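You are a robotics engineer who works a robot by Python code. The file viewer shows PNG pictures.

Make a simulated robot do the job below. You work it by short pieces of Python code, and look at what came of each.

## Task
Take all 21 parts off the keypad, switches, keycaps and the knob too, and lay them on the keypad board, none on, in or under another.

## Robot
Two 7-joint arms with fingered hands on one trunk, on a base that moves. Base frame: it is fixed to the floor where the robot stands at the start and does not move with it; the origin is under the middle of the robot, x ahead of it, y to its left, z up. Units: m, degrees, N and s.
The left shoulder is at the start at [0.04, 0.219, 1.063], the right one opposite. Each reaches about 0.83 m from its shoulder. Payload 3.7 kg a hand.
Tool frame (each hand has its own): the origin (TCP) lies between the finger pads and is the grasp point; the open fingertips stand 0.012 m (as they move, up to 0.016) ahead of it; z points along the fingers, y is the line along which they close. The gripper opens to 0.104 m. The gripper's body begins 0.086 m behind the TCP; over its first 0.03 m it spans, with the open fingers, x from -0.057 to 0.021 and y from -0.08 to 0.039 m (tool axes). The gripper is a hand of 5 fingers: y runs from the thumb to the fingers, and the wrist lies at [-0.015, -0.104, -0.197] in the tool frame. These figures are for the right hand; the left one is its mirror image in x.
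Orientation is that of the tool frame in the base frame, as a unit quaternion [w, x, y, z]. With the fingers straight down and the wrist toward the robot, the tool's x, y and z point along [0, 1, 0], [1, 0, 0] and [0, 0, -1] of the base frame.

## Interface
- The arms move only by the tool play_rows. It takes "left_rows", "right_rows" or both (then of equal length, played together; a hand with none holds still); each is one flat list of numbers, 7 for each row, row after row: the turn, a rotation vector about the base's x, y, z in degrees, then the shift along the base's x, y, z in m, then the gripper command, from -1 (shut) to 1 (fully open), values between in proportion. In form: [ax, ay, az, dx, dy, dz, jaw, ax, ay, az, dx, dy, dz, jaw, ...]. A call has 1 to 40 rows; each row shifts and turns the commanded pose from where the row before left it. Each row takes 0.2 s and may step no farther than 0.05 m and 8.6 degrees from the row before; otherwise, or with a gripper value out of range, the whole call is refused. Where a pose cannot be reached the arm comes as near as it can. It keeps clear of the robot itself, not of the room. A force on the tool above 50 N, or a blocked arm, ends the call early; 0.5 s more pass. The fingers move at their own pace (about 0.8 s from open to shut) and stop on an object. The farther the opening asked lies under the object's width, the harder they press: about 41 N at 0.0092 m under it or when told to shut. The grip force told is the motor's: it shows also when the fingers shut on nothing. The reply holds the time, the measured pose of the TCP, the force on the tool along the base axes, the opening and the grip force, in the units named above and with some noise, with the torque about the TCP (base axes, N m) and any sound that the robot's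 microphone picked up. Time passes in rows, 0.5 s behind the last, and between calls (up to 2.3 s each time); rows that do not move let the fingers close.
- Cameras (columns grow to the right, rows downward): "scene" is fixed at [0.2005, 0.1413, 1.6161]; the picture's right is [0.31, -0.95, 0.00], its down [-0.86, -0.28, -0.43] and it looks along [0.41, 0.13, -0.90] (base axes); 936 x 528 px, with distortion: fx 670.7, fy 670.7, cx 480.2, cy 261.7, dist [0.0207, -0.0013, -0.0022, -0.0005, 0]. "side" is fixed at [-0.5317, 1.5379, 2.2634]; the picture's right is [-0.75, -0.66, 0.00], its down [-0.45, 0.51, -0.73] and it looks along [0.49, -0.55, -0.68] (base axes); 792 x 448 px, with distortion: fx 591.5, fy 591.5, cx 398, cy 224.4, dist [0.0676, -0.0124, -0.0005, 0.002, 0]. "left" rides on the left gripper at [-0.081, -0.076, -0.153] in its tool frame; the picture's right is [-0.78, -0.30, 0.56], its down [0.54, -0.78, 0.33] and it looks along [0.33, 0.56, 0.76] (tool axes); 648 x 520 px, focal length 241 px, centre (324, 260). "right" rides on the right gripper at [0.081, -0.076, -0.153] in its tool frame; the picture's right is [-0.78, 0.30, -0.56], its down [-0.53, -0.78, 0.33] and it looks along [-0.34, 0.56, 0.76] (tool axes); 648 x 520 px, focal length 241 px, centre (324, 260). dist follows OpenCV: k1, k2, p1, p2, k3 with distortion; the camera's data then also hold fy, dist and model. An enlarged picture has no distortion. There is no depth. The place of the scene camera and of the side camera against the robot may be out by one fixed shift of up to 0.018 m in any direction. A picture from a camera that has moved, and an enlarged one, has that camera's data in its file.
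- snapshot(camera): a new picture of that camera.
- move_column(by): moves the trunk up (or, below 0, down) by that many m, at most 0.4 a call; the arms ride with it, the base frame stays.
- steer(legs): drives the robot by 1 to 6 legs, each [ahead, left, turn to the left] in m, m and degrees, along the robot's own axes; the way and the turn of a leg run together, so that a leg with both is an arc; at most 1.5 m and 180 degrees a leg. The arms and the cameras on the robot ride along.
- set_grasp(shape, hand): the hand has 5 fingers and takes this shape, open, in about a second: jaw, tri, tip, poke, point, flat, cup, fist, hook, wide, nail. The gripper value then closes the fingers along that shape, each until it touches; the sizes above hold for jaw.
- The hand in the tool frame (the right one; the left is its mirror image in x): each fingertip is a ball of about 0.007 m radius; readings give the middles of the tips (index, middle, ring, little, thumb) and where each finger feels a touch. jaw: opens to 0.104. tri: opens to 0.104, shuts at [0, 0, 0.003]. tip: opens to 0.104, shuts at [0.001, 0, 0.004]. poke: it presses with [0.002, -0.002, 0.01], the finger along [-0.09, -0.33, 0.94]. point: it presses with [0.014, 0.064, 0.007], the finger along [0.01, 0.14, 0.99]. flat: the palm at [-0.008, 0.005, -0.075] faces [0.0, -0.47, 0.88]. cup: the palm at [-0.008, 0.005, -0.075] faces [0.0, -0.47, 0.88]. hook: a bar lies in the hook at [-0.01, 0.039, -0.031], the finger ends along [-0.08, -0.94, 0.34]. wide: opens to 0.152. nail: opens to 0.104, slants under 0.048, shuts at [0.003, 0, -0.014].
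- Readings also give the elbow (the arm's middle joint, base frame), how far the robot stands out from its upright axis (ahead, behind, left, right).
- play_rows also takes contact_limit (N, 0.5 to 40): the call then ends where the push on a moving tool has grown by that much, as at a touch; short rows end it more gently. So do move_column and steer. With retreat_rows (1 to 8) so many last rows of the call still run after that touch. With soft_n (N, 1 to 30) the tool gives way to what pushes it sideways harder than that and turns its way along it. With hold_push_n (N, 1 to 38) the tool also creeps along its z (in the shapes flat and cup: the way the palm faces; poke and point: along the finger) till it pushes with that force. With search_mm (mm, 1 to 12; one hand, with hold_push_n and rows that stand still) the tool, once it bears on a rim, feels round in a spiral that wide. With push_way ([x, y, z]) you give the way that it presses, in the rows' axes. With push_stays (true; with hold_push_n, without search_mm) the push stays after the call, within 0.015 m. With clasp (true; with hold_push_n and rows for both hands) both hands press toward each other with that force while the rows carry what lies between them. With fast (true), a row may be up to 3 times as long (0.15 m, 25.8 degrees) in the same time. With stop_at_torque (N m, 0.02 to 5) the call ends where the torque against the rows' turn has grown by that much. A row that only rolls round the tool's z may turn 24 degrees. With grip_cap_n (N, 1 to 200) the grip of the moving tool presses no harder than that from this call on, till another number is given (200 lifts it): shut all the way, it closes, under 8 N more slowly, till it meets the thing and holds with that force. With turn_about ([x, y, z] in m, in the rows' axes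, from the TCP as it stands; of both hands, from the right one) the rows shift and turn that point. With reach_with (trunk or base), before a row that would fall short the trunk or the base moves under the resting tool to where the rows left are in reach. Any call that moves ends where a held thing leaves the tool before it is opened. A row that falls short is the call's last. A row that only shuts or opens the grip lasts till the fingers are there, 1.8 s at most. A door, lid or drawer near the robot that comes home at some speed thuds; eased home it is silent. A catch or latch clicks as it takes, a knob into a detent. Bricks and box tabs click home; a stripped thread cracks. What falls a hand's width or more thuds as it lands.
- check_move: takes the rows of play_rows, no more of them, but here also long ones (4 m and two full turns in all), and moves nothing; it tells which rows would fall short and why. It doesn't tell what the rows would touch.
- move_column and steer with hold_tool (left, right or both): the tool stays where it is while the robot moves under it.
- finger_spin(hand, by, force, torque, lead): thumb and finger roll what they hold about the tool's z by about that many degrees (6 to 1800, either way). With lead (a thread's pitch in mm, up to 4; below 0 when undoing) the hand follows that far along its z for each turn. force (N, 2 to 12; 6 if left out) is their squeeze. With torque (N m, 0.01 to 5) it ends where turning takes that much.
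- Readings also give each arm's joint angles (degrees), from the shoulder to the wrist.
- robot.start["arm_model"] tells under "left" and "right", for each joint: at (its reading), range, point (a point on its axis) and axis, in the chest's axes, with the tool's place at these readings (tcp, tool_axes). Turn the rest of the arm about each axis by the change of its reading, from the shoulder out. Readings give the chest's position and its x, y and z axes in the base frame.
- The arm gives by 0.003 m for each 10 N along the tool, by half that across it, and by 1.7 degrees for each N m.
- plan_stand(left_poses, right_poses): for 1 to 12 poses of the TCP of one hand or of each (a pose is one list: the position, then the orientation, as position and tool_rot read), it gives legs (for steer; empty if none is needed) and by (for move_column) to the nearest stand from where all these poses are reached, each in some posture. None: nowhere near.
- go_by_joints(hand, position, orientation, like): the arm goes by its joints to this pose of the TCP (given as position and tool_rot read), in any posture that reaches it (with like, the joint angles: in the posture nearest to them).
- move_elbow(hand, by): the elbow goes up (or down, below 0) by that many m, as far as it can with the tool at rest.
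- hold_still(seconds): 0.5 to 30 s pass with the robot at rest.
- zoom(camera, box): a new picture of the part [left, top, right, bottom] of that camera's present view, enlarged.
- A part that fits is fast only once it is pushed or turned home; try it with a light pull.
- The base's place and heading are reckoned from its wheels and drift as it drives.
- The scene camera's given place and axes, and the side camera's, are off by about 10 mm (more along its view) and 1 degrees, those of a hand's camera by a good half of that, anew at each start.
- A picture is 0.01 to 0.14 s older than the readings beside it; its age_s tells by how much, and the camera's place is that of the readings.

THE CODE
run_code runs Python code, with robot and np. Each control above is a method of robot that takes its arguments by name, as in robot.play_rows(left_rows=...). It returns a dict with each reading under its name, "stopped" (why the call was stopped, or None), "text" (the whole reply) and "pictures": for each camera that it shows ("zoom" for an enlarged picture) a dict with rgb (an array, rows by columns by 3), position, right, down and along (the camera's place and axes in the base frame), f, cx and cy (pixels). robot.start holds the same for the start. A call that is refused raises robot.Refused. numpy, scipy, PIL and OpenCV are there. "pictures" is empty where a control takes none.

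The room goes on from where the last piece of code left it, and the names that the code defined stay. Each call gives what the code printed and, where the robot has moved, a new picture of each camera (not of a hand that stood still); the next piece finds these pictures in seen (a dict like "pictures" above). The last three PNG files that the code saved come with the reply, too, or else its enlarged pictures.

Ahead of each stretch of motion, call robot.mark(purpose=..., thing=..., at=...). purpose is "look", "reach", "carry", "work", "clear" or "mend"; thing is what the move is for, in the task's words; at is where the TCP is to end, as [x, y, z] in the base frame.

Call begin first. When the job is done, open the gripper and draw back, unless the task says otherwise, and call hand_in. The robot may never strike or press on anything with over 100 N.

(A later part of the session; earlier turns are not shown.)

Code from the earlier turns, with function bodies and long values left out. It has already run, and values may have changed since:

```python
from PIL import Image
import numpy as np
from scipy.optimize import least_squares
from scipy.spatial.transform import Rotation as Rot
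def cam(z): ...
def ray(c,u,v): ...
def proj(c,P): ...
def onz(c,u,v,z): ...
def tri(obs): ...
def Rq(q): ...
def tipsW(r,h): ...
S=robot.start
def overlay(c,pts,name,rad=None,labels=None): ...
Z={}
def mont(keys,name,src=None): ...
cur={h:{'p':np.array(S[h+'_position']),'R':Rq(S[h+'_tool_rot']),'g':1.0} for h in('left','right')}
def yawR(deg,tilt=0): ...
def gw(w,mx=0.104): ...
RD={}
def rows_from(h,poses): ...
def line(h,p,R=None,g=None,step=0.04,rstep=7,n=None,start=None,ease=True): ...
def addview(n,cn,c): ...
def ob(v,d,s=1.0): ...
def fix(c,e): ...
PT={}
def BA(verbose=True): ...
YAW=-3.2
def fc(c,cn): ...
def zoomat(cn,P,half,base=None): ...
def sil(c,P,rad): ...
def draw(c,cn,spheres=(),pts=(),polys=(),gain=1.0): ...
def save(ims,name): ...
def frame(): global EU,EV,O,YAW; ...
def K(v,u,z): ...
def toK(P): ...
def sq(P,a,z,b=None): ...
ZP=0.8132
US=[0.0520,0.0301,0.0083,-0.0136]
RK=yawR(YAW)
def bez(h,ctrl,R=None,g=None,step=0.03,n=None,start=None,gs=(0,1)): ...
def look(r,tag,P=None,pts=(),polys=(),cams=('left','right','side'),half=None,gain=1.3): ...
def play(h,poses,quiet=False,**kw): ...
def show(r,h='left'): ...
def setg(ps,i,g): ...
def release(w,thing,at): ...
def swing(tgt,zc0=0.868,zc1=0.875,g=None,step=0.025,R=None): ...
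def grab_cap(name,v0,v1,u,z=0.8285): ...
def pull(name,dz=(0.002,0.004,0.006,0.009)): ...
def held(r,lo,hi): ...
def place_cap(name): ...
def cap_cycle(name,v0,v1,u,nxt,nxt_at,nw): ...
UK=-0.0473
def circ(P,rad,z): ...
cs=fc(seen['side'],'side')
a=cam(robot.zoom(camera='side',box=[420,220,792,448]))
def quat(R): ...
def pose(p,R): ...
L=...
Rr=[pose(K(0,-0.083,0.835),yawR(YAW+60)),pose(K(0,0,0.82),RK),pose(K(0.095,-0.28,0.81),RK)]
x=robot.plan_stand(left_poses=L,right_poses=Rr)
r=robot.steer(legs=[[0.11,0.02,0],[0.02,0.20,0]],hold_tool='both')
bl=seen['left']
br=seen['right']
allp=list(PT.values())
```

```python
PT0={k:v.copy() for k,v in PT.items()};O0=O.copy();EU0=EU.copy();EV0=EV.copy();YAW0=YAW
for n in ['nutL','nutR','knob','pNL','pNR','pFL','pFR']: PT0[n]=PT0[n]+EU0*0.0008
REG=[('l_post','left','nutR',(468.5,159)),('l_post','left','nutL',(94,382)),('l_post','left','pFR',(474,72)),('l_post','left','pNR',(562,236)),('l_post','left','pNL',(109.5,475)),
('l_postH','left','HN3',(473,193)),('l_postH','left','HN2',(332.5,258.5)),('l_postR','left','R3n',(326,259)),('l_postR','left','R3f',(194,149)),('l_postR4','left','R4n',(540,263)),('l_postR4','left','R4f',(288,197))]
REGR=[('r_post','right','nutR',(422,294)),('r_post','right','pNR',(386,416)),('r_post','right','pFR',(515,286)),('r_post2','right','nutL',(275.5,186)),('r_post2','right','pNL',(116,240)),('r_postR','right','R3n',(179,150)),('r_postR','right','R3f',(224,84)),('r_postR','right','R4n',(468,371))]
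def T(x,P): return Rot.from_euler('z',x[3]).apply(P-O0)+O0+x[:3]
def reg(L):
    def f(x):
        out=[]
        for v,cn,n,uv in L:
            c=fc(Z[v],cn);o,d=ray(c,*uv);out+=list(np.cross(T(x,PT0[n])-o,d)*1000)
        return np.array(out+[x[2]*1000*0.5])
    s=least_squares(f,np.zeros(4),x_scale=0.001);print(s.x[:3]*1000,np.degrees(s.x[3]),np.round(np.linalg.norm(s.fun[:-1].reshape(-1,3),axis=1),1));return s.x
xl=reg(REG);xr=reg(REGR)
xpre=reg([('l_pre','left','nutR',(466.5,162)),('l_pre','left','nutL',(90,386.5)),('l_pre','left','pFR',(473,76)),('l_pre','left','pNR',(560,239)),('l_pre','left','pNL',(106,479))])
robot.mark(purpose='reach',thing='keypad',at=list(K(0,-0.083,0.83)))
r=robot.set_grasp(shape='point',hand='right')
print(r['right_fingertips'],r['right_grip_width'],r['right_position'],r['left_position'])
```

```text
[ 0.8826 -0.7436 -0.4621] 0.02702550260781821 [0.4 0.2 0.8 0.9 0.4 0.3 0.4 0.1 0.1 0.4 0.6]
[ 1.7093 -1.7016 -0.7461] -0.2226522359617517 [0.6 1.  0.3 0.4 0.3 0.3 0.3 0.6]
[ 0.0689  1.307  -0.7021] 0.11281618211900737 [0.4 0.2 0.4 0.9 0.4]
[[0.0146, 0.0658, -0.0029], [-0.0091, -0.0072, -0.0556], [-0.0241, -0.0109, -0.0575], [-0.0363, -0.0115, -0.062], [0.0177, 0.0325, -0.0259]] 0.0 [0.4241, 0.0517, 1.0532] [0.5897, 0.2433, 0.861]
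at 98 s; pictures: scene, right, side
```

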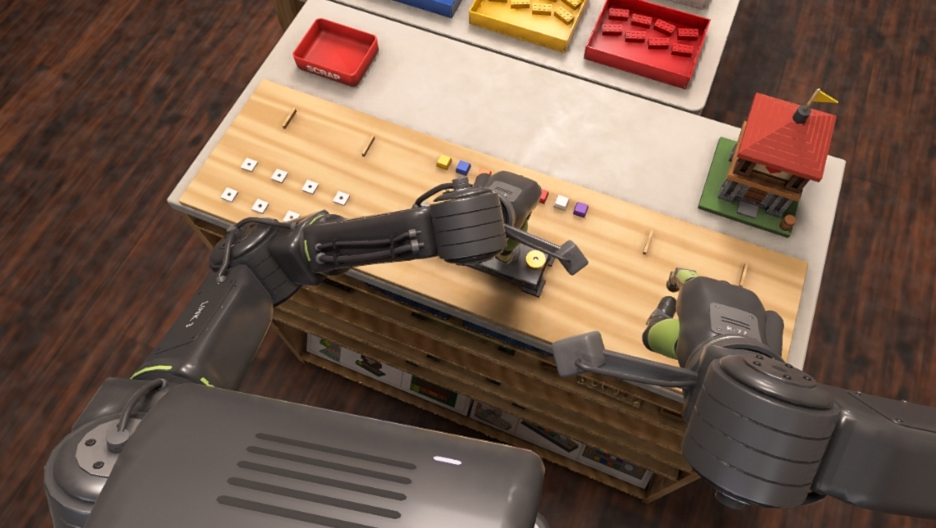

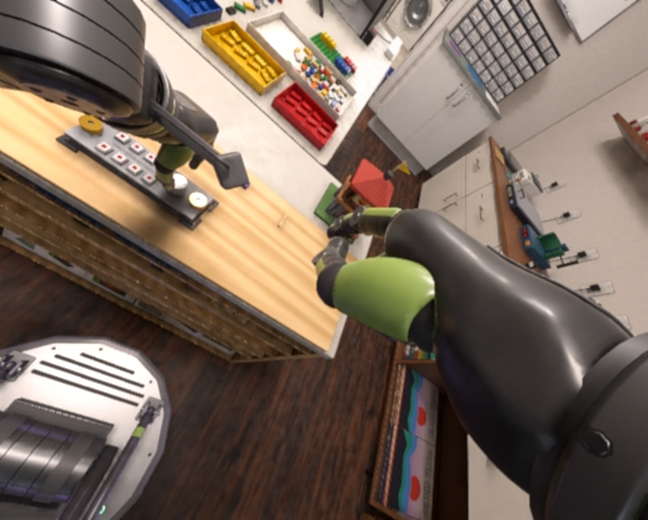

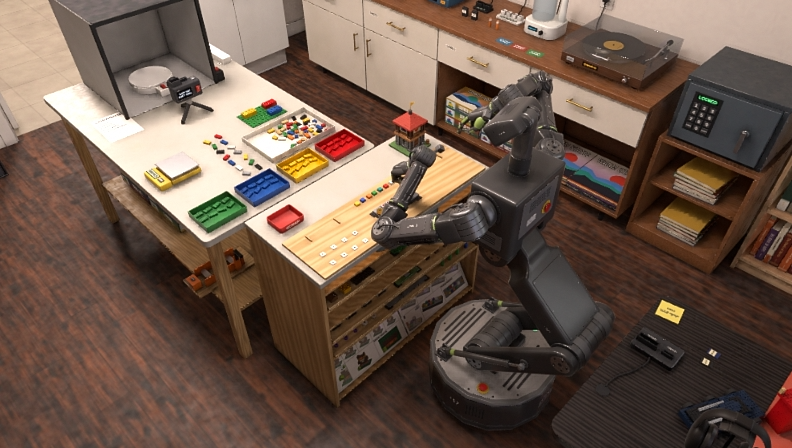

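```python
xb=np.array([0.0009,-0.0014,0,np.radians(-0.05)])
PT={k:T(xb,v) for k,v in PT0.items()}
frame(); RK=yawR(YAW)
print(O,YAW,toK(PT['HF0']),toK(PT['knob']))
for h in('left','right'):
    cur[h]={'p':np.array(r[h+'_position']),'R':Rq(r[h+'_tool_rot']),'g':cur[h]['g']}
TIP=np.array([0.0146,0.0658,-0.0029])
def RP(yaw,tilt): return Rot.from_rotvec(np.radians(tilt)*EV)*yawR(YAW+yaw)
def tip_path(ctrl,R,step=0.03,n=None):
    st=(cur['right']['p']+cur['right']['R'].apply(TIP),cur['right']['R'],cur['right']['g'])
    ps=bez('right',ctrl,R=R,step=step,start=st,n=n)
    return [(p-Q.apply(TIP),Q,g) for p,Q,g in ps]
RR=RP(85,20)
ps=tip_path([[0.57,0.04,0.91],[0.587,0.11,0.86],K(0,-0.083,0.843)],RR,n=17)
rows=np.array(rows_from('right',ps)).reshape(-1,7)
print(np.linalg.norm(rows[:,:3],axis=1).max(),np.linalg.norm(rows[:,3:6],axis=1).max())
print(robot.check_move(right_rows=rows_from('right',ps))['text'])
psl=line('left',K(0,UK,0.83),RK)
psl+=line('left',K(0.11,0.145,0.805),start=psl[-1])
psl+=line('left',K(-0.016,-0.0136,0.822),start=psl[-1])
psl+=line('left',PT['HN0']+[0,0,0.012],start=psl[-1])
print(robot.check_move(left_rows=rows_from('left',psl))['text'])
```

```text
[0.5933 0.2924 0.    ] -3.910624330668738 [0.0001 0.3602 0.797 ] [-0.0004 -0.0473  0.8344]
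6.114300926785031 0.026273208880854004
right hand would fall short: row 3, 4, 12, 13, 14, 15, 16 (row 3: joint 4 at its end (1 is at the shoulder); short by 0.018 m and 4.0 degrees; another posture of the arm reaches the last pose; with reach_with the robot looks for a place from which the rows are in reach)
right fingertips at the last pose, as now bent (base frame): [[0.587, 0.212, 0.845], [0.598, 0.122, 0.869], [0.612, 0.116, 0.869], [0.624, 0.112, 0.873], [0.577, 0.174, 0.856]]
every row is in reach
left fingertips at the last pose, as now bent (base frame): [[0.589, 0.654, 0.805], [0.559, 0.665, 0.856], [0.557, 0.681, 0.864], [0.557, 0.693, 0.871], [0.536, 0.657, 0.806]]
at 98 s; pictures: scene, side
```

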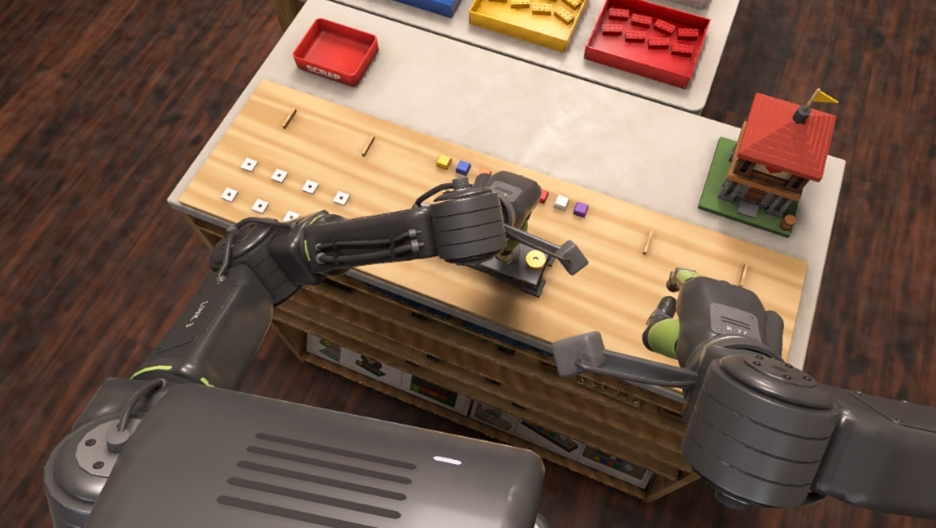

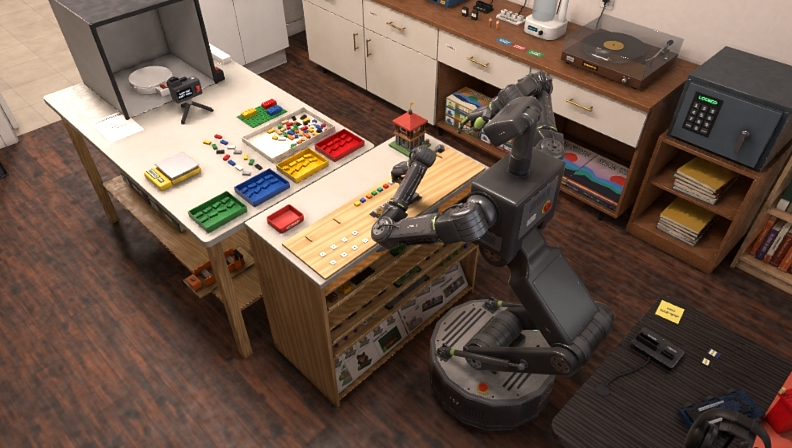

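```python
AM=S['arm_model']
def fk(h,q,rd=None):
    rd=rd or r
    m=AM[h];P=np.array(m['point']);A=np.array(m['axis']);dq=np.radians(np.array(q)-m['at'])
    R=np.eye(3);t=np.zeros(3);pts=[]
    for i in range(7):
        pts.append(R@P[i]+t)
        Ri=Rot.from_rotvec(A[i]/np.linalg.norm(A[i])*dq[i]).as_matrix()
        t=t+R@(P[i]-Ri@P[i]);R=R@Ri
    tcp=R@np.array(m['tcp'])+t;Rt=R@np.array(m['tool_axes']).T
    Cx=np.array(rd['chest axes']).T;c0=np.array(rd['chest position'])
    return Cx@tcp+c0,Rot.from_matrix(Cx@Rt),[Cx@p+c0 for p in pts]
for h in('left','right'):
    p,R,pts=fk(h,r[h+'_joint angles']);print(h,p,r[h+'_position'],np.degrees((R*Rq(r[h+'_tool_rot']).inv()).magnitude()),pts[3],r[h+'_elbow'])
def ik(h,p,R,q0,w=0.002,ez=None):
    rg=np.array(AM[h]['range']);q0=np.clip(q0,rg[:,0]+1e-3,rg[:,1]-1e-3)
    def f(q):
        a,b,pts=fk(h,q)
        return np.r_[(a-p)*1000,(b*R.inv()).as_rotvec(degrees=True)*3,w*(q-q0),[] if ez is None else [(pts[3][2]-ez)*30]]
    s=least_squares(f,q0,bounds=(rg[:,0],rg[:,1]));return s.x,np.linalg.norm(s.fun[:6])
q=np.array(r['right_joint angles'])
for p_,R_,g_ in ps:
    q,e=ik('right',p_,R_,q,w=0.01);print(np.round(q),round(e,1),np.round(fk('right',q)[2][3],2))
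rng=np.random.default_rng(0);rg=np.array(AM['right']['range'])
for i in range(14):
    q,e=ik('right',ps[-1][0],ps[-1][1],rng.uniform(rg[:,0],rg[:,1]),w=0.0002)
    if e<1: print('sol',np.round(q),np.round(fk('right',q)[2][3],2))
```

```text
left [0.5889 0.2396 0.8614] [0.5897, 0.2433, 0.861] 0.14188328374573986 [0.4378 0.5063 0.905 ] [0.4379, 0.5103, 0.9037]
right [0.4228 0.0499 1.0554] [0.4241, 0.0517, 1.0532] 0.17659671193864218 [ 0.3693 -0.2369  1.1539] [0.3676, -0.2354, 1.1562]
[108.  53. -56. 143. -82. 108. -94.] 0.0 [ 0.36 -0.25  1.14]
[ 102.   56.  -53.  144.  -86.  106. -101.] 0.8 [ 0.36 -0.26  1.11]
[  83.   54.  -37.  144.  -92.  111. -109.] 4.1 [ 0.37 -0.25  1.05]
[  65.   49.  -22.  144.  -98.  115. -120.] 5.2 [ 0.38 -0.24  0.99]
[  52.   45.  -11.  144. -105.  115. -133.] 3.2 [ 0.36 -0.22  0.94]
[  41.   46.   -6.  143. -108.  107. -144.] 0.0 [ 0.33 -0.23  0.91]
[  33.   46.   -4.  140. -110.  100. -155.] 0.0 [ 0.31 -0.23  0.89]
[  27.   44.   -3.  136. -110.   94. -166.] 0.0 [ 0.29 -0.22  0.87]
[  27.   55.  -13.  132. -105.   76. -172.] 0.0 [ 0.27 -0.26  0.91]
[ 121.   71. -130.  128.  -91.   27. -172.] 3.3 [ 0.28 -0.3   1.11]
[ 130.   60. -147.  126.  -91.   12. -172.] 12.0 [ 0.31 -0.27  1.16]
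[ 126.   54. -147.  123.  -94.    5. -172.] 18.8 [ 0.34 -0.26  1.16]
[ 123.   50. -147.  121.  -96.    0. -172.] 24.5 [ 0.36 -0.24  1.16]
[ 119.   44. -147.  109. -164.  -18. -104.] 0.3 [ 0.39 -0.22  1.17]
[ 116.   41. -144.  105. -164.  -22. -106.] 0.0 [ 0.4  -0.2   1.16]
[ 113.   39. -142.  102. -164.  -25. -108.] 0.0 [ 0.41 -0.19  1.15]
[ 112.   37. -141.   99. -164.  -27. -109.] 0.0 [ 0.42 -0.18  1.15]
sol [ 115.   33. -147.   99.   28.   29.   61.] [ 0.43 -0.17  1.16]
sol [-66. 146.  34.  99.  25.  28.  63.] [ 0.43 -0.17  1.16]
sol [ 112.   37. -141.   99. -164.  -27. -109.] [ 0.42 -0.18  1.15]
sol [ 115.   33. -147.   99. -152.  -29. -119.] [ 0.43 -0.17  1.16]
sol [ 112.   37. -141.   99. -164.  -27. -109.] [ 0.42 -0.18  1.15]
sol [ 115.   33. -147.   99. -152.  -29. -119.] [ 0.43 -0.17  1.16]
sol [ 38.  32. -32.  99.  88. -73. -43.] [ 0.35 -0.16  0.86]
sol [  93.   47. -113.   99.  -33.   30.  110.] [ 0.4  -0.22  1.07]
sol [ 38.  33. -32.  99. -91.  72. 137.] [ 0.36 -0.17  0.86]
at 98 s; pictures: none, as the robot has not moved
```

```python
r_now=r
def trial(dz,yaw,tilt,ctrl):
    global r
    r=dict(r_now);r['chest position']=list(np.array(r_now['chest position'])+[0,0,dz])
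    q,e=ik('right',cur['right']['p'],cur['right']['R'],np.array(r_now['right_joint angles']),w=0.01)
    ps=tip_path(ctrl,RP(yaw,tilt),n=14);worst=0;q00=q.copy()
    for p_,R_,g_ in ps:
        q0=q;q,e=ik('right',p_,R_,q,w=0.01);worst=max(worst,e)
    print(dz,yaw,tilt,np.round(q00),'->',np.round(q),'err',round(worst,1),'elbow',np.round(fk('right',q)[2][3],2))
    r=r_now
for dz in(0,0.1):
    for yaw,tilt in[(30,25),(45,25),(60,20),(60,10)]:
        trial(dz,yaw,tilt,[[0.60,0.06,0.95],[0.587,0.11,0.86],K(0,-0.083,0.843)])
for yaw,tilt in[(30,25),(45,25),(60,20)]:
    ps=tip_path([[0.60,0.06,0.95],[0.587,0.11,0.86],K(0,-0.083,0.843)],RP(yaw,tilt),n=14)
    print(yaw,tilt,robot.check_move(right_rows=rows_from('right',ps))['text'].split('\n')[0])
```

```text
0 30 25 [111.  50. -57. 141. -80. 111. -89.] -> [  59.   52.  -76.  131. -144.   49. -111.] err 0.0 elbow [ 0.35 -0.24  0.96]
0 45 25 [111.  50. -57. 141. -80. 111. -89.] -> [  60.   56.  -77.  125. -128.   34. -138.] err 0.0 elbow [ 0.34 -0.26  0.97]
0 60 20 [111.  50. -57. 141. -80. 111. -89.] -> [  76.   55.  -91.  117. -100.   27. -172.] err 0.0 elbow [ 0.36 -0.25  1.01]
0 60 10 [111.  50. -57. 141. -80. 111. -89.] -> [  68.   51.  -75.  118. -107.   49. -168.] err 0.0 elbow [ 0.37 -0.24  0.99]
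0.1 30 25 [ 88.  46. -56. 144. -95. 115. -90.] -> [   3.   19.  -22.  121. -147.   63. -167.] err 31.1 elbow [ 0.21 -0.1   0.86]
0.1 45 25 [ 88.  46. -56. 144. -95. 115. -90.] -> [  18.   40.  -41.  114. -127.   42. -172.] err 31.5 elbow [ 0.26 -0.2   0.93]
0.1 60 20 [ 88.  46. -56. 144. -95. 115. -90.] -> [  73.   50. -106.  108. -108.   12. -172.] err 31.4 elbow [ 0.38 -0.23  1.09]
0.1 60 10 [ 88.  46. -56. 144. -95. 115. -90.] -> [  57.   48.  -79.  111. -116.   39. -172.] err 30.6 elbow [ 0.36 -0.23  1.04]
30 25 every row is in reach
45 25 every row is in reach
60 20 every row is in reach
at 98 s; pictures: scene, side
```

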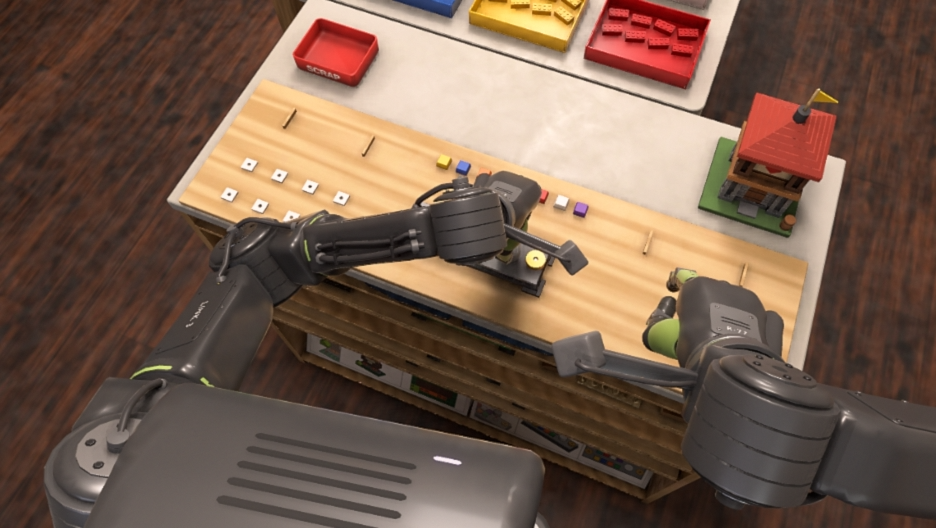

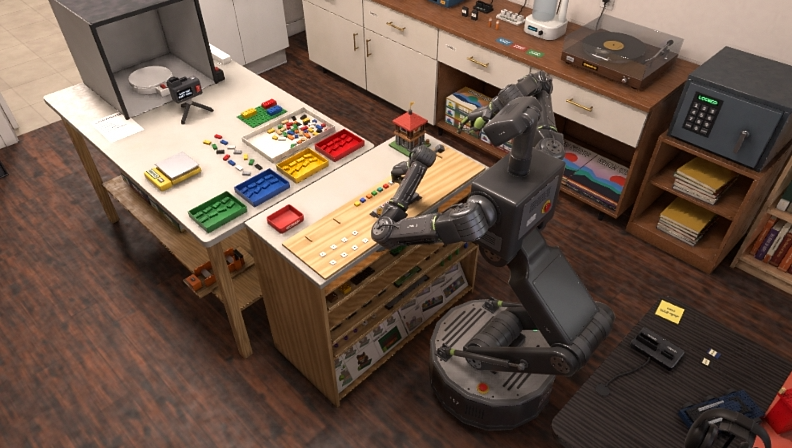

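```python
RR=RP(50,22)
ps=tip_path([[0.60,0.06,0.95],[0.587,0.11,0.86],K(0,-0.083,0.843)],RR,n=13)
print(robot.check_move(right_rows=rows_from('right',ps))['text'].split('\n')[0])
robot.mark(purpose='reach',thing='keypad',at=list(ps[-1][0]-[0,0,0.01]))
r=play('right',ps)
print(r['right_joint angles'],r['right_elbow'],r['left_joint angles'],r['left_elbow'],r['left_position'])
tr=tipsW(r,'right');print([toK(t) for t in tr[[0,4]]])
a=zoomat('left',PT['nutR'],70);b=zoomat('right',PT['nutR'],70)
sp=[(tr[0],0.0072),(tr[4],0.008)]
save([draw(a,'left',sp,[PT['nutR']],gain=1.3),draw(b,'right',sp,[PT['nutR'],PT['knob']],gain=1.3)],'a.png')
```

```text
every row is in reach
t 102.0 K [ -32.8 -135.7  820.1] cmd [ -31.1 -137.4  817.9] rv [ 20.2 -11.1  49.3] F [0.4, -0.3, -0.4] M [0.02, 0.0, 0.0] w 0.0961 ff 0.0 {} 
[64.5, 56.3, -79.5, 123.4, -119.6, 33.7, -148.6] [0.3479, -0.2529, 0.9826] [56.8, 15.9, -54.8, 116.0, 28.7, -110.5, 60.9] [0.4377, 0.5081, 0.9026] [0.5898, 0.2432, 0.861]
[array([-0.0026, -0.0825,  0.8418]), array([-0.027 , -0.1143,  0.8585])]
at 102 s; pictures: scene, right, side, a.png
```

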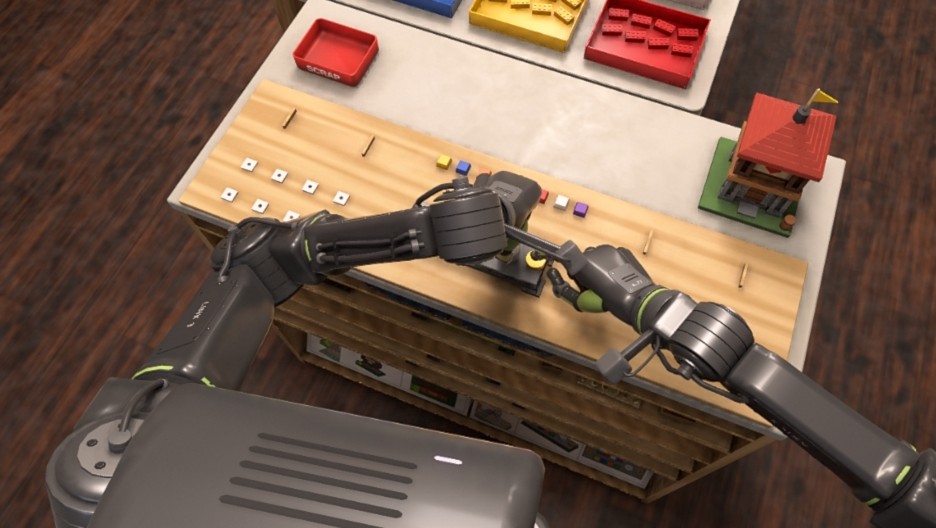

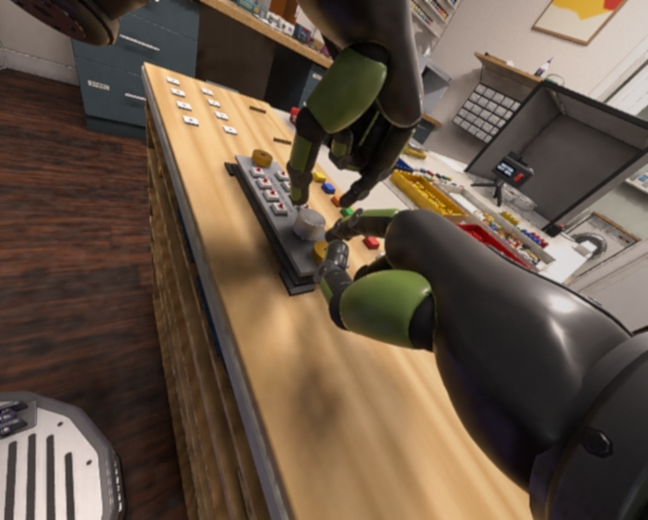

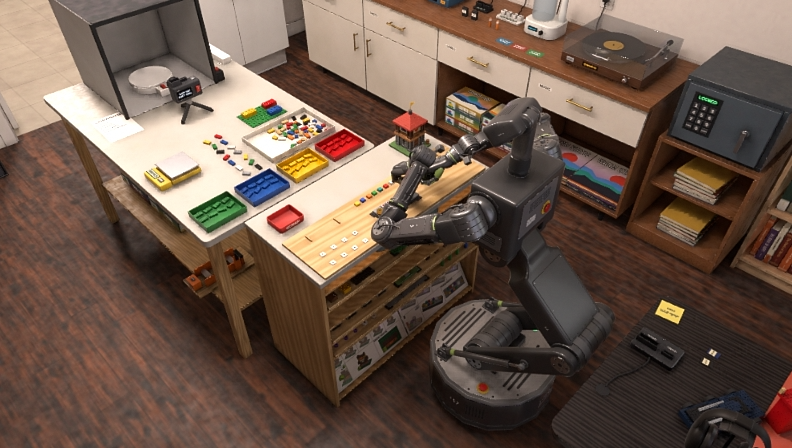

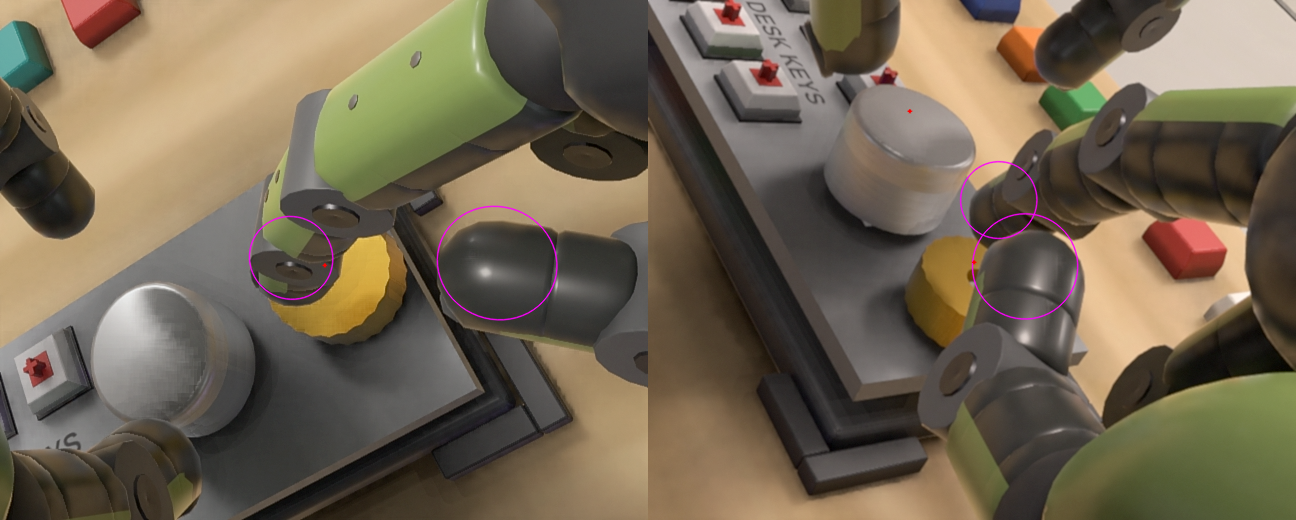

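```python
p=cur['right']['p']+EV*0.002+[0,0,-0.014]
robot.mark(purpose='work',thing='keypad',at=list(p+[0,0,0.004]))
r=play('right',line('right',p,n=3),contact_limit=4)
r=play('right',[(cur['right']['p'],cur['right']['R'],1.0)]*5,hold_push_n=14,push_way=[0,0,-1],push_stays=True)
print(r['text'].split('\n')[-1]);print([toK(t) for t in tipsW(r,'right')[[0,4]]])
robot.mark(purpose='reach',thing='knob',at=list(K(-0.001,UK,0.830)))
p=K(-0.001,UK,0.8305)
r=play('left',setg(line('left',p,RK,n=4),0,gw(0.037)),contact_limit=5)
show(r,'right');print(r['left_elbow'])
look(r,'16',cams=('left','right'),pts=[PT['knob'],PT['nutR']])
```

```text
t 103.1 K [ -31.  -135.   806.5] cmd [ -29.1 -137.4  803.9] rv [ 20.2 -11.5  49.4] F [-0.2, -1.0, 1.5] M [0.07, -0.06, 0.0] w 0.0 ff 0.0 {'right_touch': [[0.014, 0.0596, 0.005], None, None, None, None]} 
t 104.6 K [ -28.8 -136.7  801.3] cmd [ -28.8 -136.7  801.3] rv [ 21.1 -12.9  49.5] F [-0.3, -2.6, 11.2] M [0.66, -0.44, -0.09] w 0.0 ff 0.1 {'right_touch': [[0.0142, 0.067, 0.002], None, None, None, None]} 
chest axes: [[1.0, -0.0014, -0.0003], [0.0014, 1.0, 0.0015], [0.0003, -0.0015, 1.0]]
[array([ 0.0026, -0.083 ,  0.8281]), array([-0.0236, -0.1164,  0.8404])]
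t 107.0 K [ -1.3 -45.6 831. ] cmd [ -1.  -47.3 830.5] rv [ 0.1  0.1 -0.1] F [0.0, 0.4, 0.5] M [0.02, -0.02, -0.03] w 0.0402 ff 0.1 {} 
t 107.0 K [ -28.1 -134.8  803. ] cmd [ -28.8 -136.7  801.3] rv [ 21.2 -13.5  49.4] F [0.7, -1.7, 14.0] M [0.77, -0.47, -0.08] w 0.0 ff 0.1 {'right_touch': [[0.0126, 0.0666, 0.0029], None, None, None, None]} 
[0.4262, 0.5192, 0.8876]
at 107 s; pictures: scene, right, left, side, a.png
```

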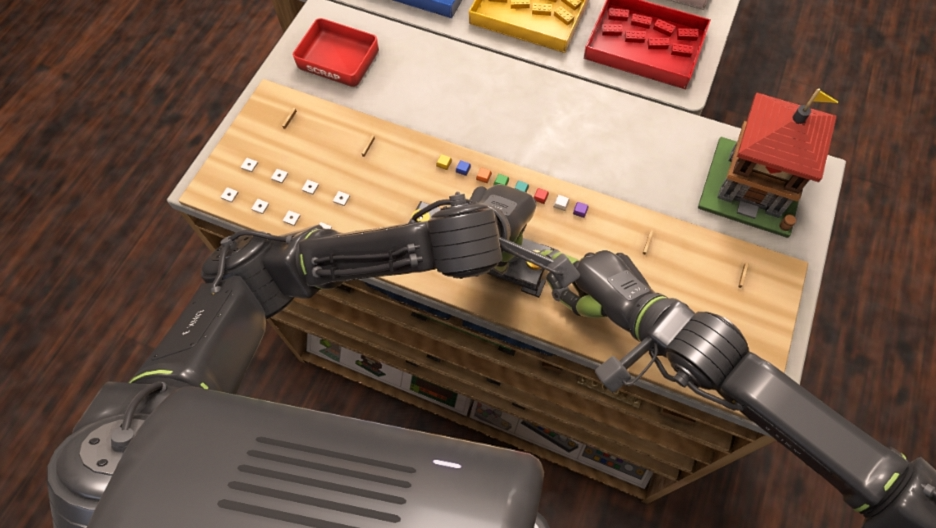

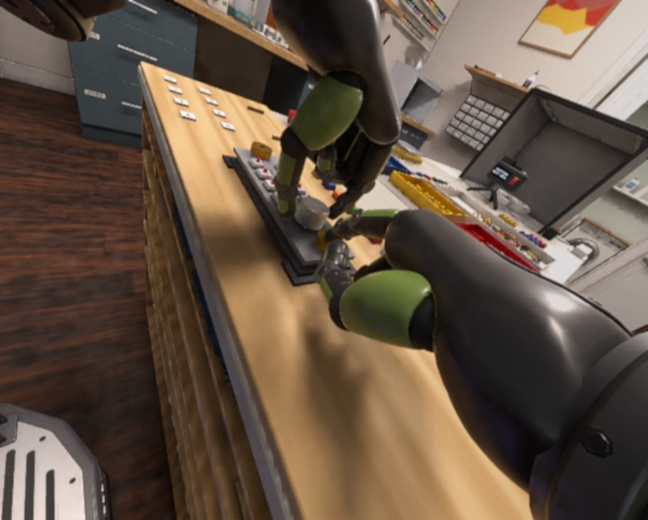

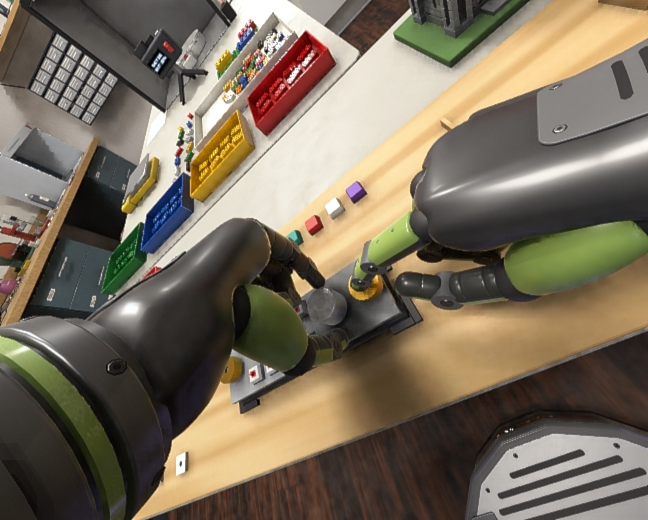

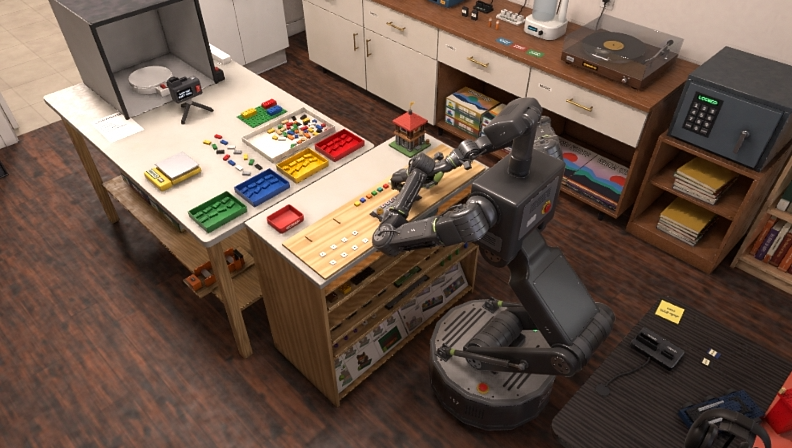

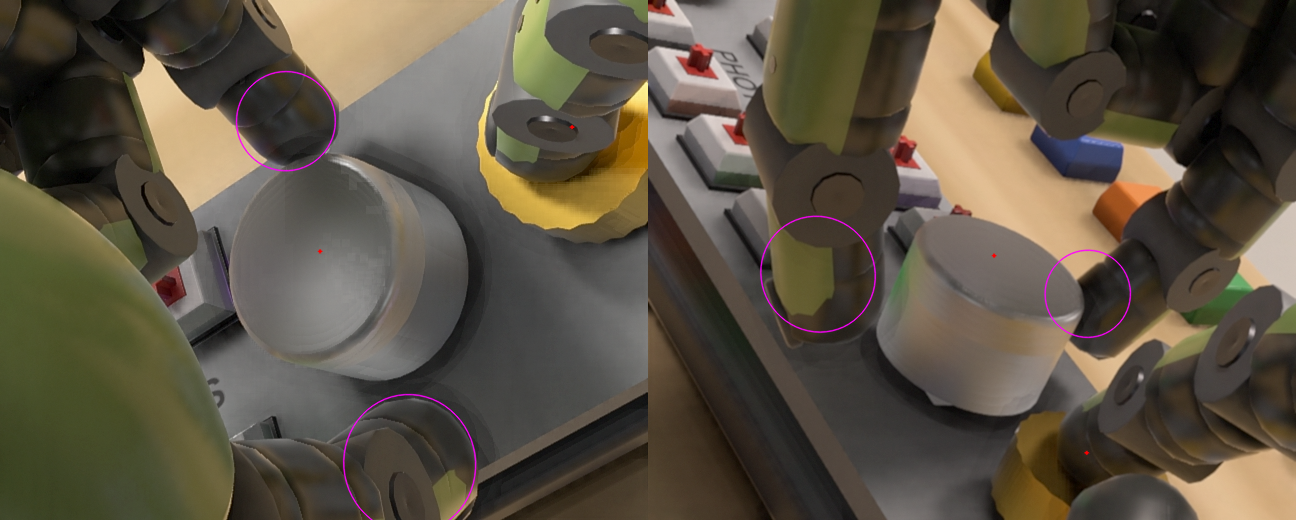

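```python
p=K(-0.001,UK-0.0012,0.830)
r=play('left',[(p,RK,gw(0.028)),(p,RK,-1),(p,RK,-1)],grip_cap_n=24)
assert held(r,0.024,0.032)
robot.mark(purpose='work',thing='knob',at=list(p+[0,0,0.016]))
r=play('left',[(p+[0,0,d],RK,-1) for d in(0.002,0.004,0.006,0.008,0.010)],contact_limit=17)
show(r,'right')
look(r,'17',cams=('left','right'),pts=[PT['knob'],PT['nutR']],polys=[sq(O,0.058,ZP,0.190)])
```

```text
t 108.7 K [ -0.9 -49.1 828.9] cmd [ -1.  -48.5 830. ] rv [ 0.1  0.1 -0.1] F [-0.6, -0.6, -0.1] M [0.0, -0.02, -0.01] w 0.0262 ff 11.9 {'left_touch': [[-0.0003, 0.0161, 0.0032], None, None, None, [0.0007, -0.0123, 0.0015]]} 
t 110.2 K [ -0.7 -48.5 839.4] cmd [ -1.  -48.5 840. ] rv [ 0.   0.2 -0.1] F [-0.4, -0.4, -0.1] M [0.03, -0.02, 0.01] w 0.0222 ff 23.8 {'left_touch': [[0.001, 0.0161, 0.0034], None, None, None, [0.0002, -0.0117, 0.0017]], 'heard': 'pop'} 
t 110.2 K [ -28.  -133.5  803.5] cmd [ -28.8 -136.7  801.3] rv [ 21.1 -13.4  49.6] F [2.3, 0.0, 13.0] M [0.72, -0.47, -0.07] w 0.0 ff 0.1 {'right_touch': [[0.0118, 0.0667, 0.0044], None, None, None, None], 'heard': 'pop'}
at 110 s; pictures: scene, left, side, a.png
```

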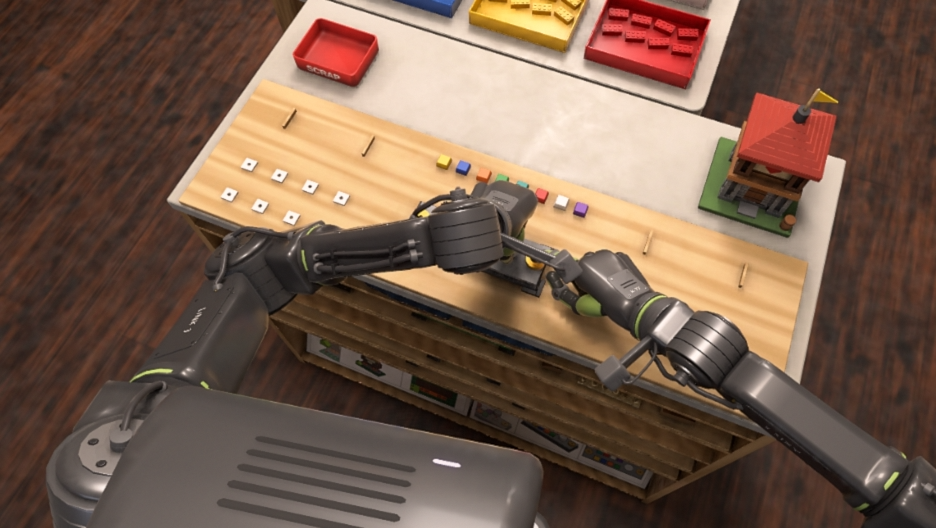

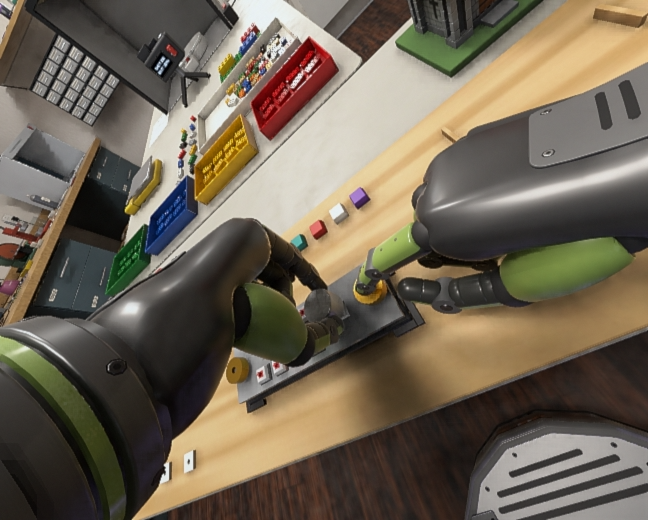

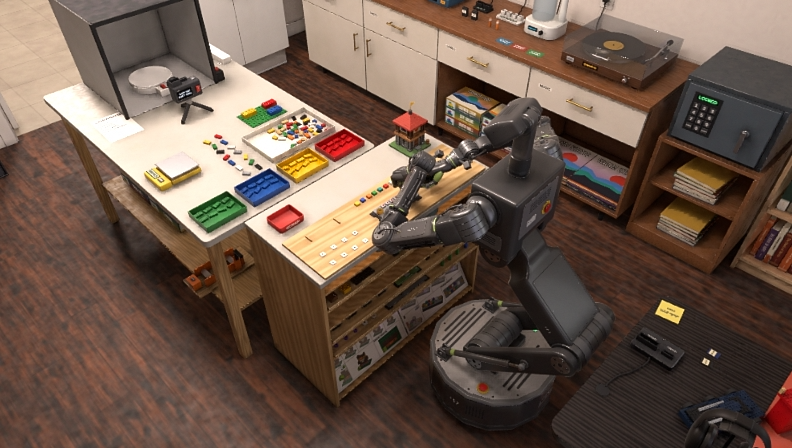

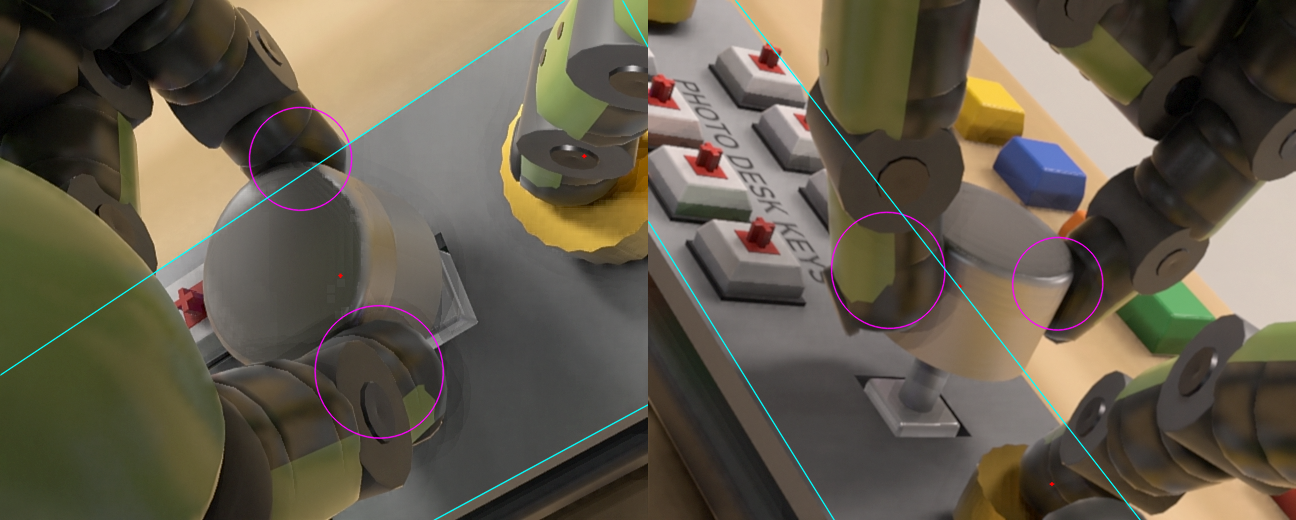

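```python
p=cur['left']['p']
tg=K(0.108,0.143,0.811)
robot.mark(purpose='carry',thing='knob',at=list(K(0.108,0.143,0.8045)))
ps=[(p+[0,0,0.006],RK,-1),(p+[0,0,0.014],RK,-1)]
ps+=bez('left',[p+[0,0,0.04],[tg[0],tg[1],0.885],tg],start=ps[-1],step=0.028)
print(robot.check_move(left_rows=rows_from('left',ps))['text'].split('\n')[0])
r=play('left',ps); print(r['left_elbow'],r['left_joint angles'])
assert held(r,0.024,0.032)
r=play('left',line('left',K(0.108,0.143,0.801),n=3),contact_limit=2.5)
show(r,'right')
a=zoomat('scene',K(0,0.0,0.815),78);Z['sc_sw']=a;addview('sc_sw','scene',a)
b=zoomat('right',K(0,0.0,0.815),54)
c=zoomat('left',r['left_position'],54)
Image.fromarray(a['rgb']).save('a.png');save([b['rgb'],c['rgb']],'b.png')
```

```text
every row is in reach
t 113.6 K [109.  142.1 810.4] cmd [108. 143. 811.] rv [ 0.   0.2 -0.1] F [-0.5, -0.4, -1.0] M [0.01, 0.03, -0.02] w 0.0219 ff 24.1 {'left_touch': [[0.0014, 0.0147, 0.0026], None, None, None, [0.0003, -0.0125, 0.002]]} 
[0.3872, 0.6166, 0.9087] [50.7, 36.4, -42.3, 95.9, 38.1, -81.2, 33.9]
t 114.9 K [109.2 143.1 804.9] cmd [108.  143.  804.9] rv [ 0.   0.2 -0.1] F [-0.2, 0.5, 0.2] M [0.02, -0.05, 0.01] w 0.0217 ff 23.7 {'left_touch': [[0.0008, 0.0146, 0.0031], None, None, None, [0.0027, -0.0109, -0.0001]]} STOP stopped in row 3 (left hand): the force on the tool changed by as much as was asked; the commanded pose now lies on the row's line, as far along as the tool got
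t 114.9 K [ -28.1 -132.5  804.2] cmd [ -28.8 -136.7  801.3] rv [ 21.  -13.3  49.3] F [1.8, -0.4, 13.5] M [0.75, -0.45, -0.12] w 0.0958 ff 0.1 {'right_touch': [[0.0119, 0.0646, 0.0033], None, None, None, None]} STOP stopped in row 3 (left hand): the force on the tool changed by as much as was asked; the commanded pose now lies on the row's line, as far along as the tool got
at 115 s; pictures: scene, right, left, side, a.png, b.png
```

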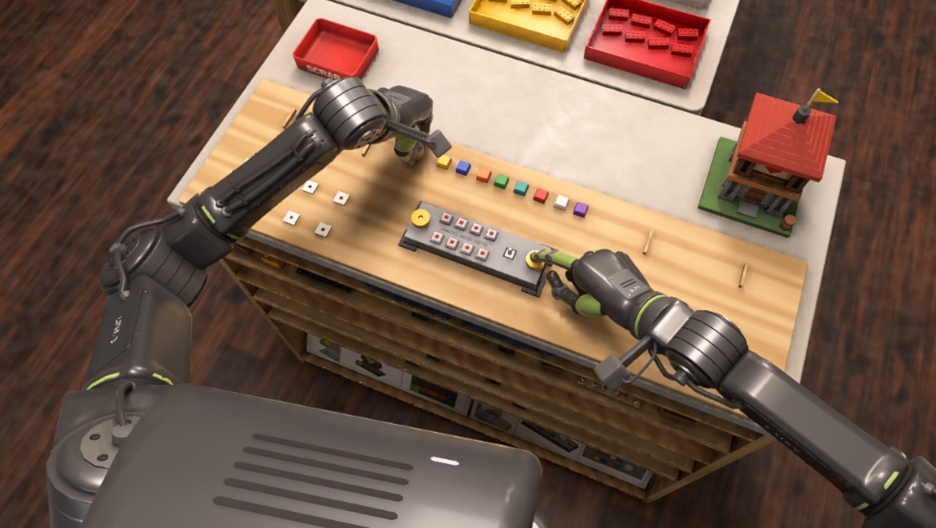

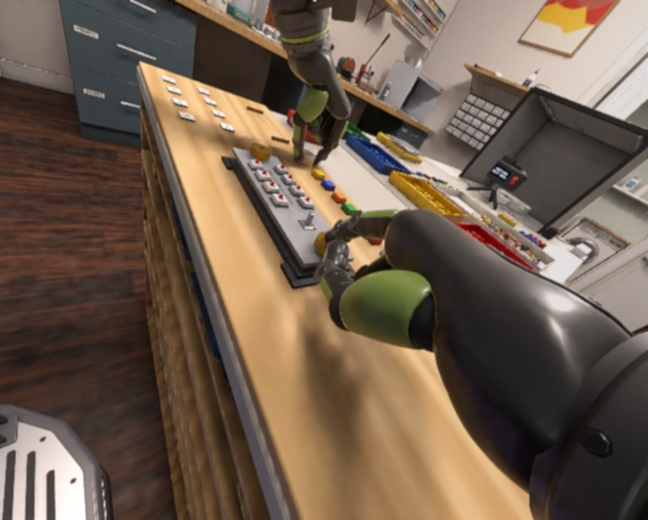

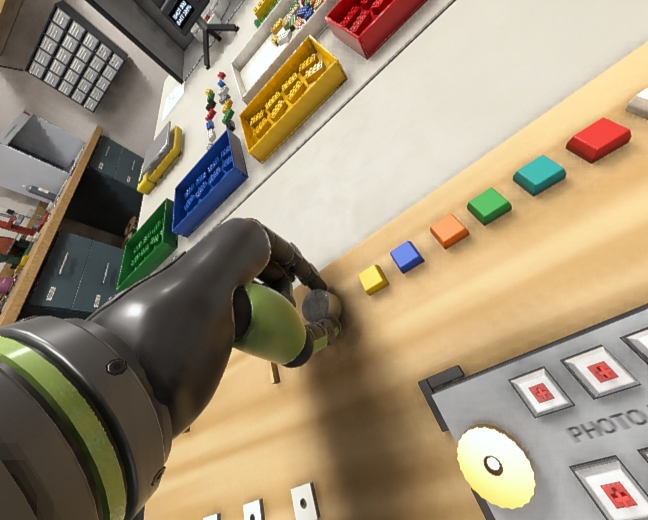

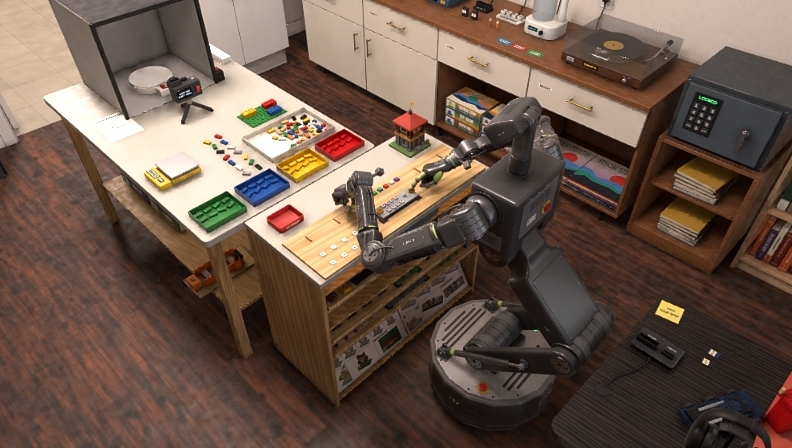

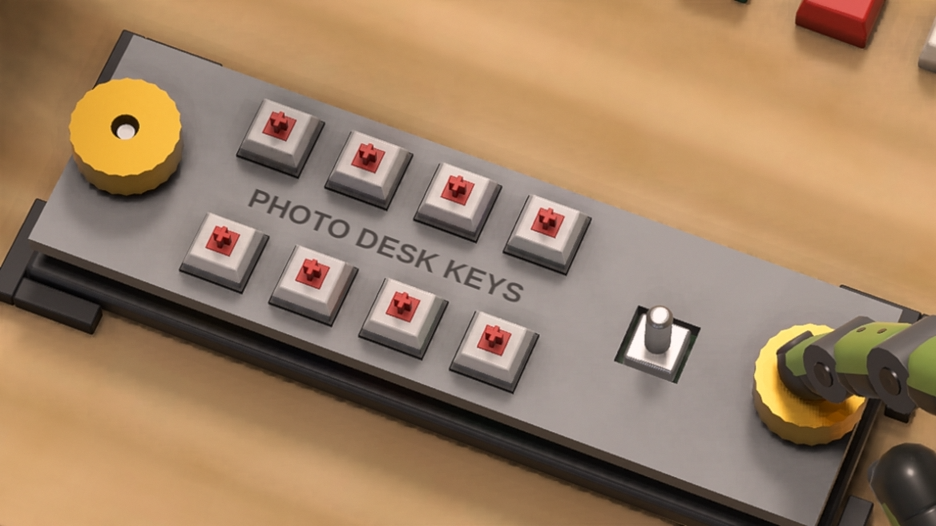

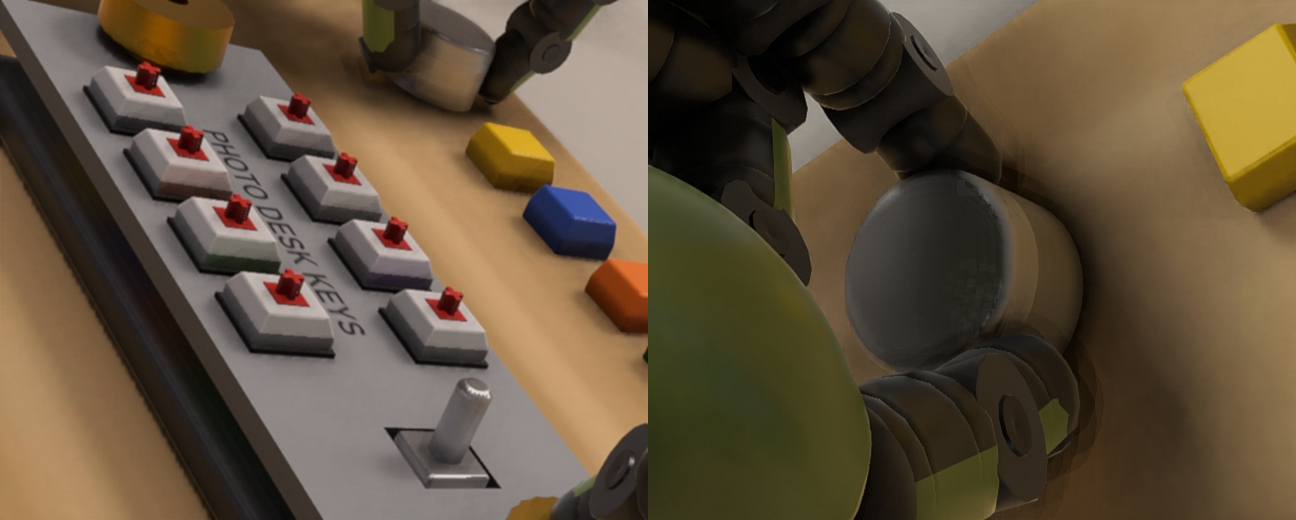

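```python
# switch stems from the scene picture (fixed camera, first frame)
cs=fc(Z['sc_sw'],'scene')
def toK0(P): return np.array([(P-O0)@EV0,(P-O0)@EU0,P[2]])
for uv in[(222,233),(311,266),(402,299),(494,332),(277,119),(366,151),(456,182),(547,215)]:
    print(toK0(onz(cs,*uv,0.8235))*1000)
print(toK0(onz(cs,125,125,0.8255))*1000)
r=release(0.036,'knob',None)
V0=0.0005
robot.mark(purpose='reach',thing='switch',at=list(K(-0.0163,US[3],0.8242)))
ps=swing(K(-0.0166,US[3],0.838),zc0=0.885,zc1=0.885,g=gw(0.019))
r=play('left',ps);show(r,'right')
def swpoly(v,u,dz=0): return [sq(K(v,u,0),0.0156,ZP+0.001+dz),sq(K(v,u,0),0.011,ZP+0.006+dz)]
look(r,'18',cams=('left','right'),polys=swpoly(-0.016,US[3])+swpoly(0.016,US[3]),pts=[PT['nutR']])
```

```text
[-16.1997  52.5353 823.5   ]
[-16.3627  30.6988 823.5   ]
[-16.3562   8.6338 823.5   ]
[-16.2658 -13.4516 823.5   ]
[ 15.5779  52.9366 823.5   ]
[ 15.5165  30.8835 823.5   ]
[ 15.7803   8.9028 823.5   ]
[ 15.6502 -13.3017 823.5   ]
[  0.0599  83.7111 825.5   ]
t 119.4 K [-17.  -13.1 838.7] cmd [-16.6 -13.6 838. ] rv [ 0.   0.2 -0.1] F [0.1, 0.8, 0.4] M [-0.01, 0.0, 0.0] w 0.0179 ff 0.1 {} 
t 119.4 K [ -28.5 -133.2  803.7] cmd [ -28.8 -136.7  801.3] rv [ 21.  -13.2  49.3] F [1.9, -1.4, 12.7] M [0.71, -0.44, -0.08] w 0.0 ff 0.1 {'right_touch': [[0.0126, 0.0646, 0.0043], None, None, None, None]}
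at 119 s; pictures: scene, right, left, side, a.png
```

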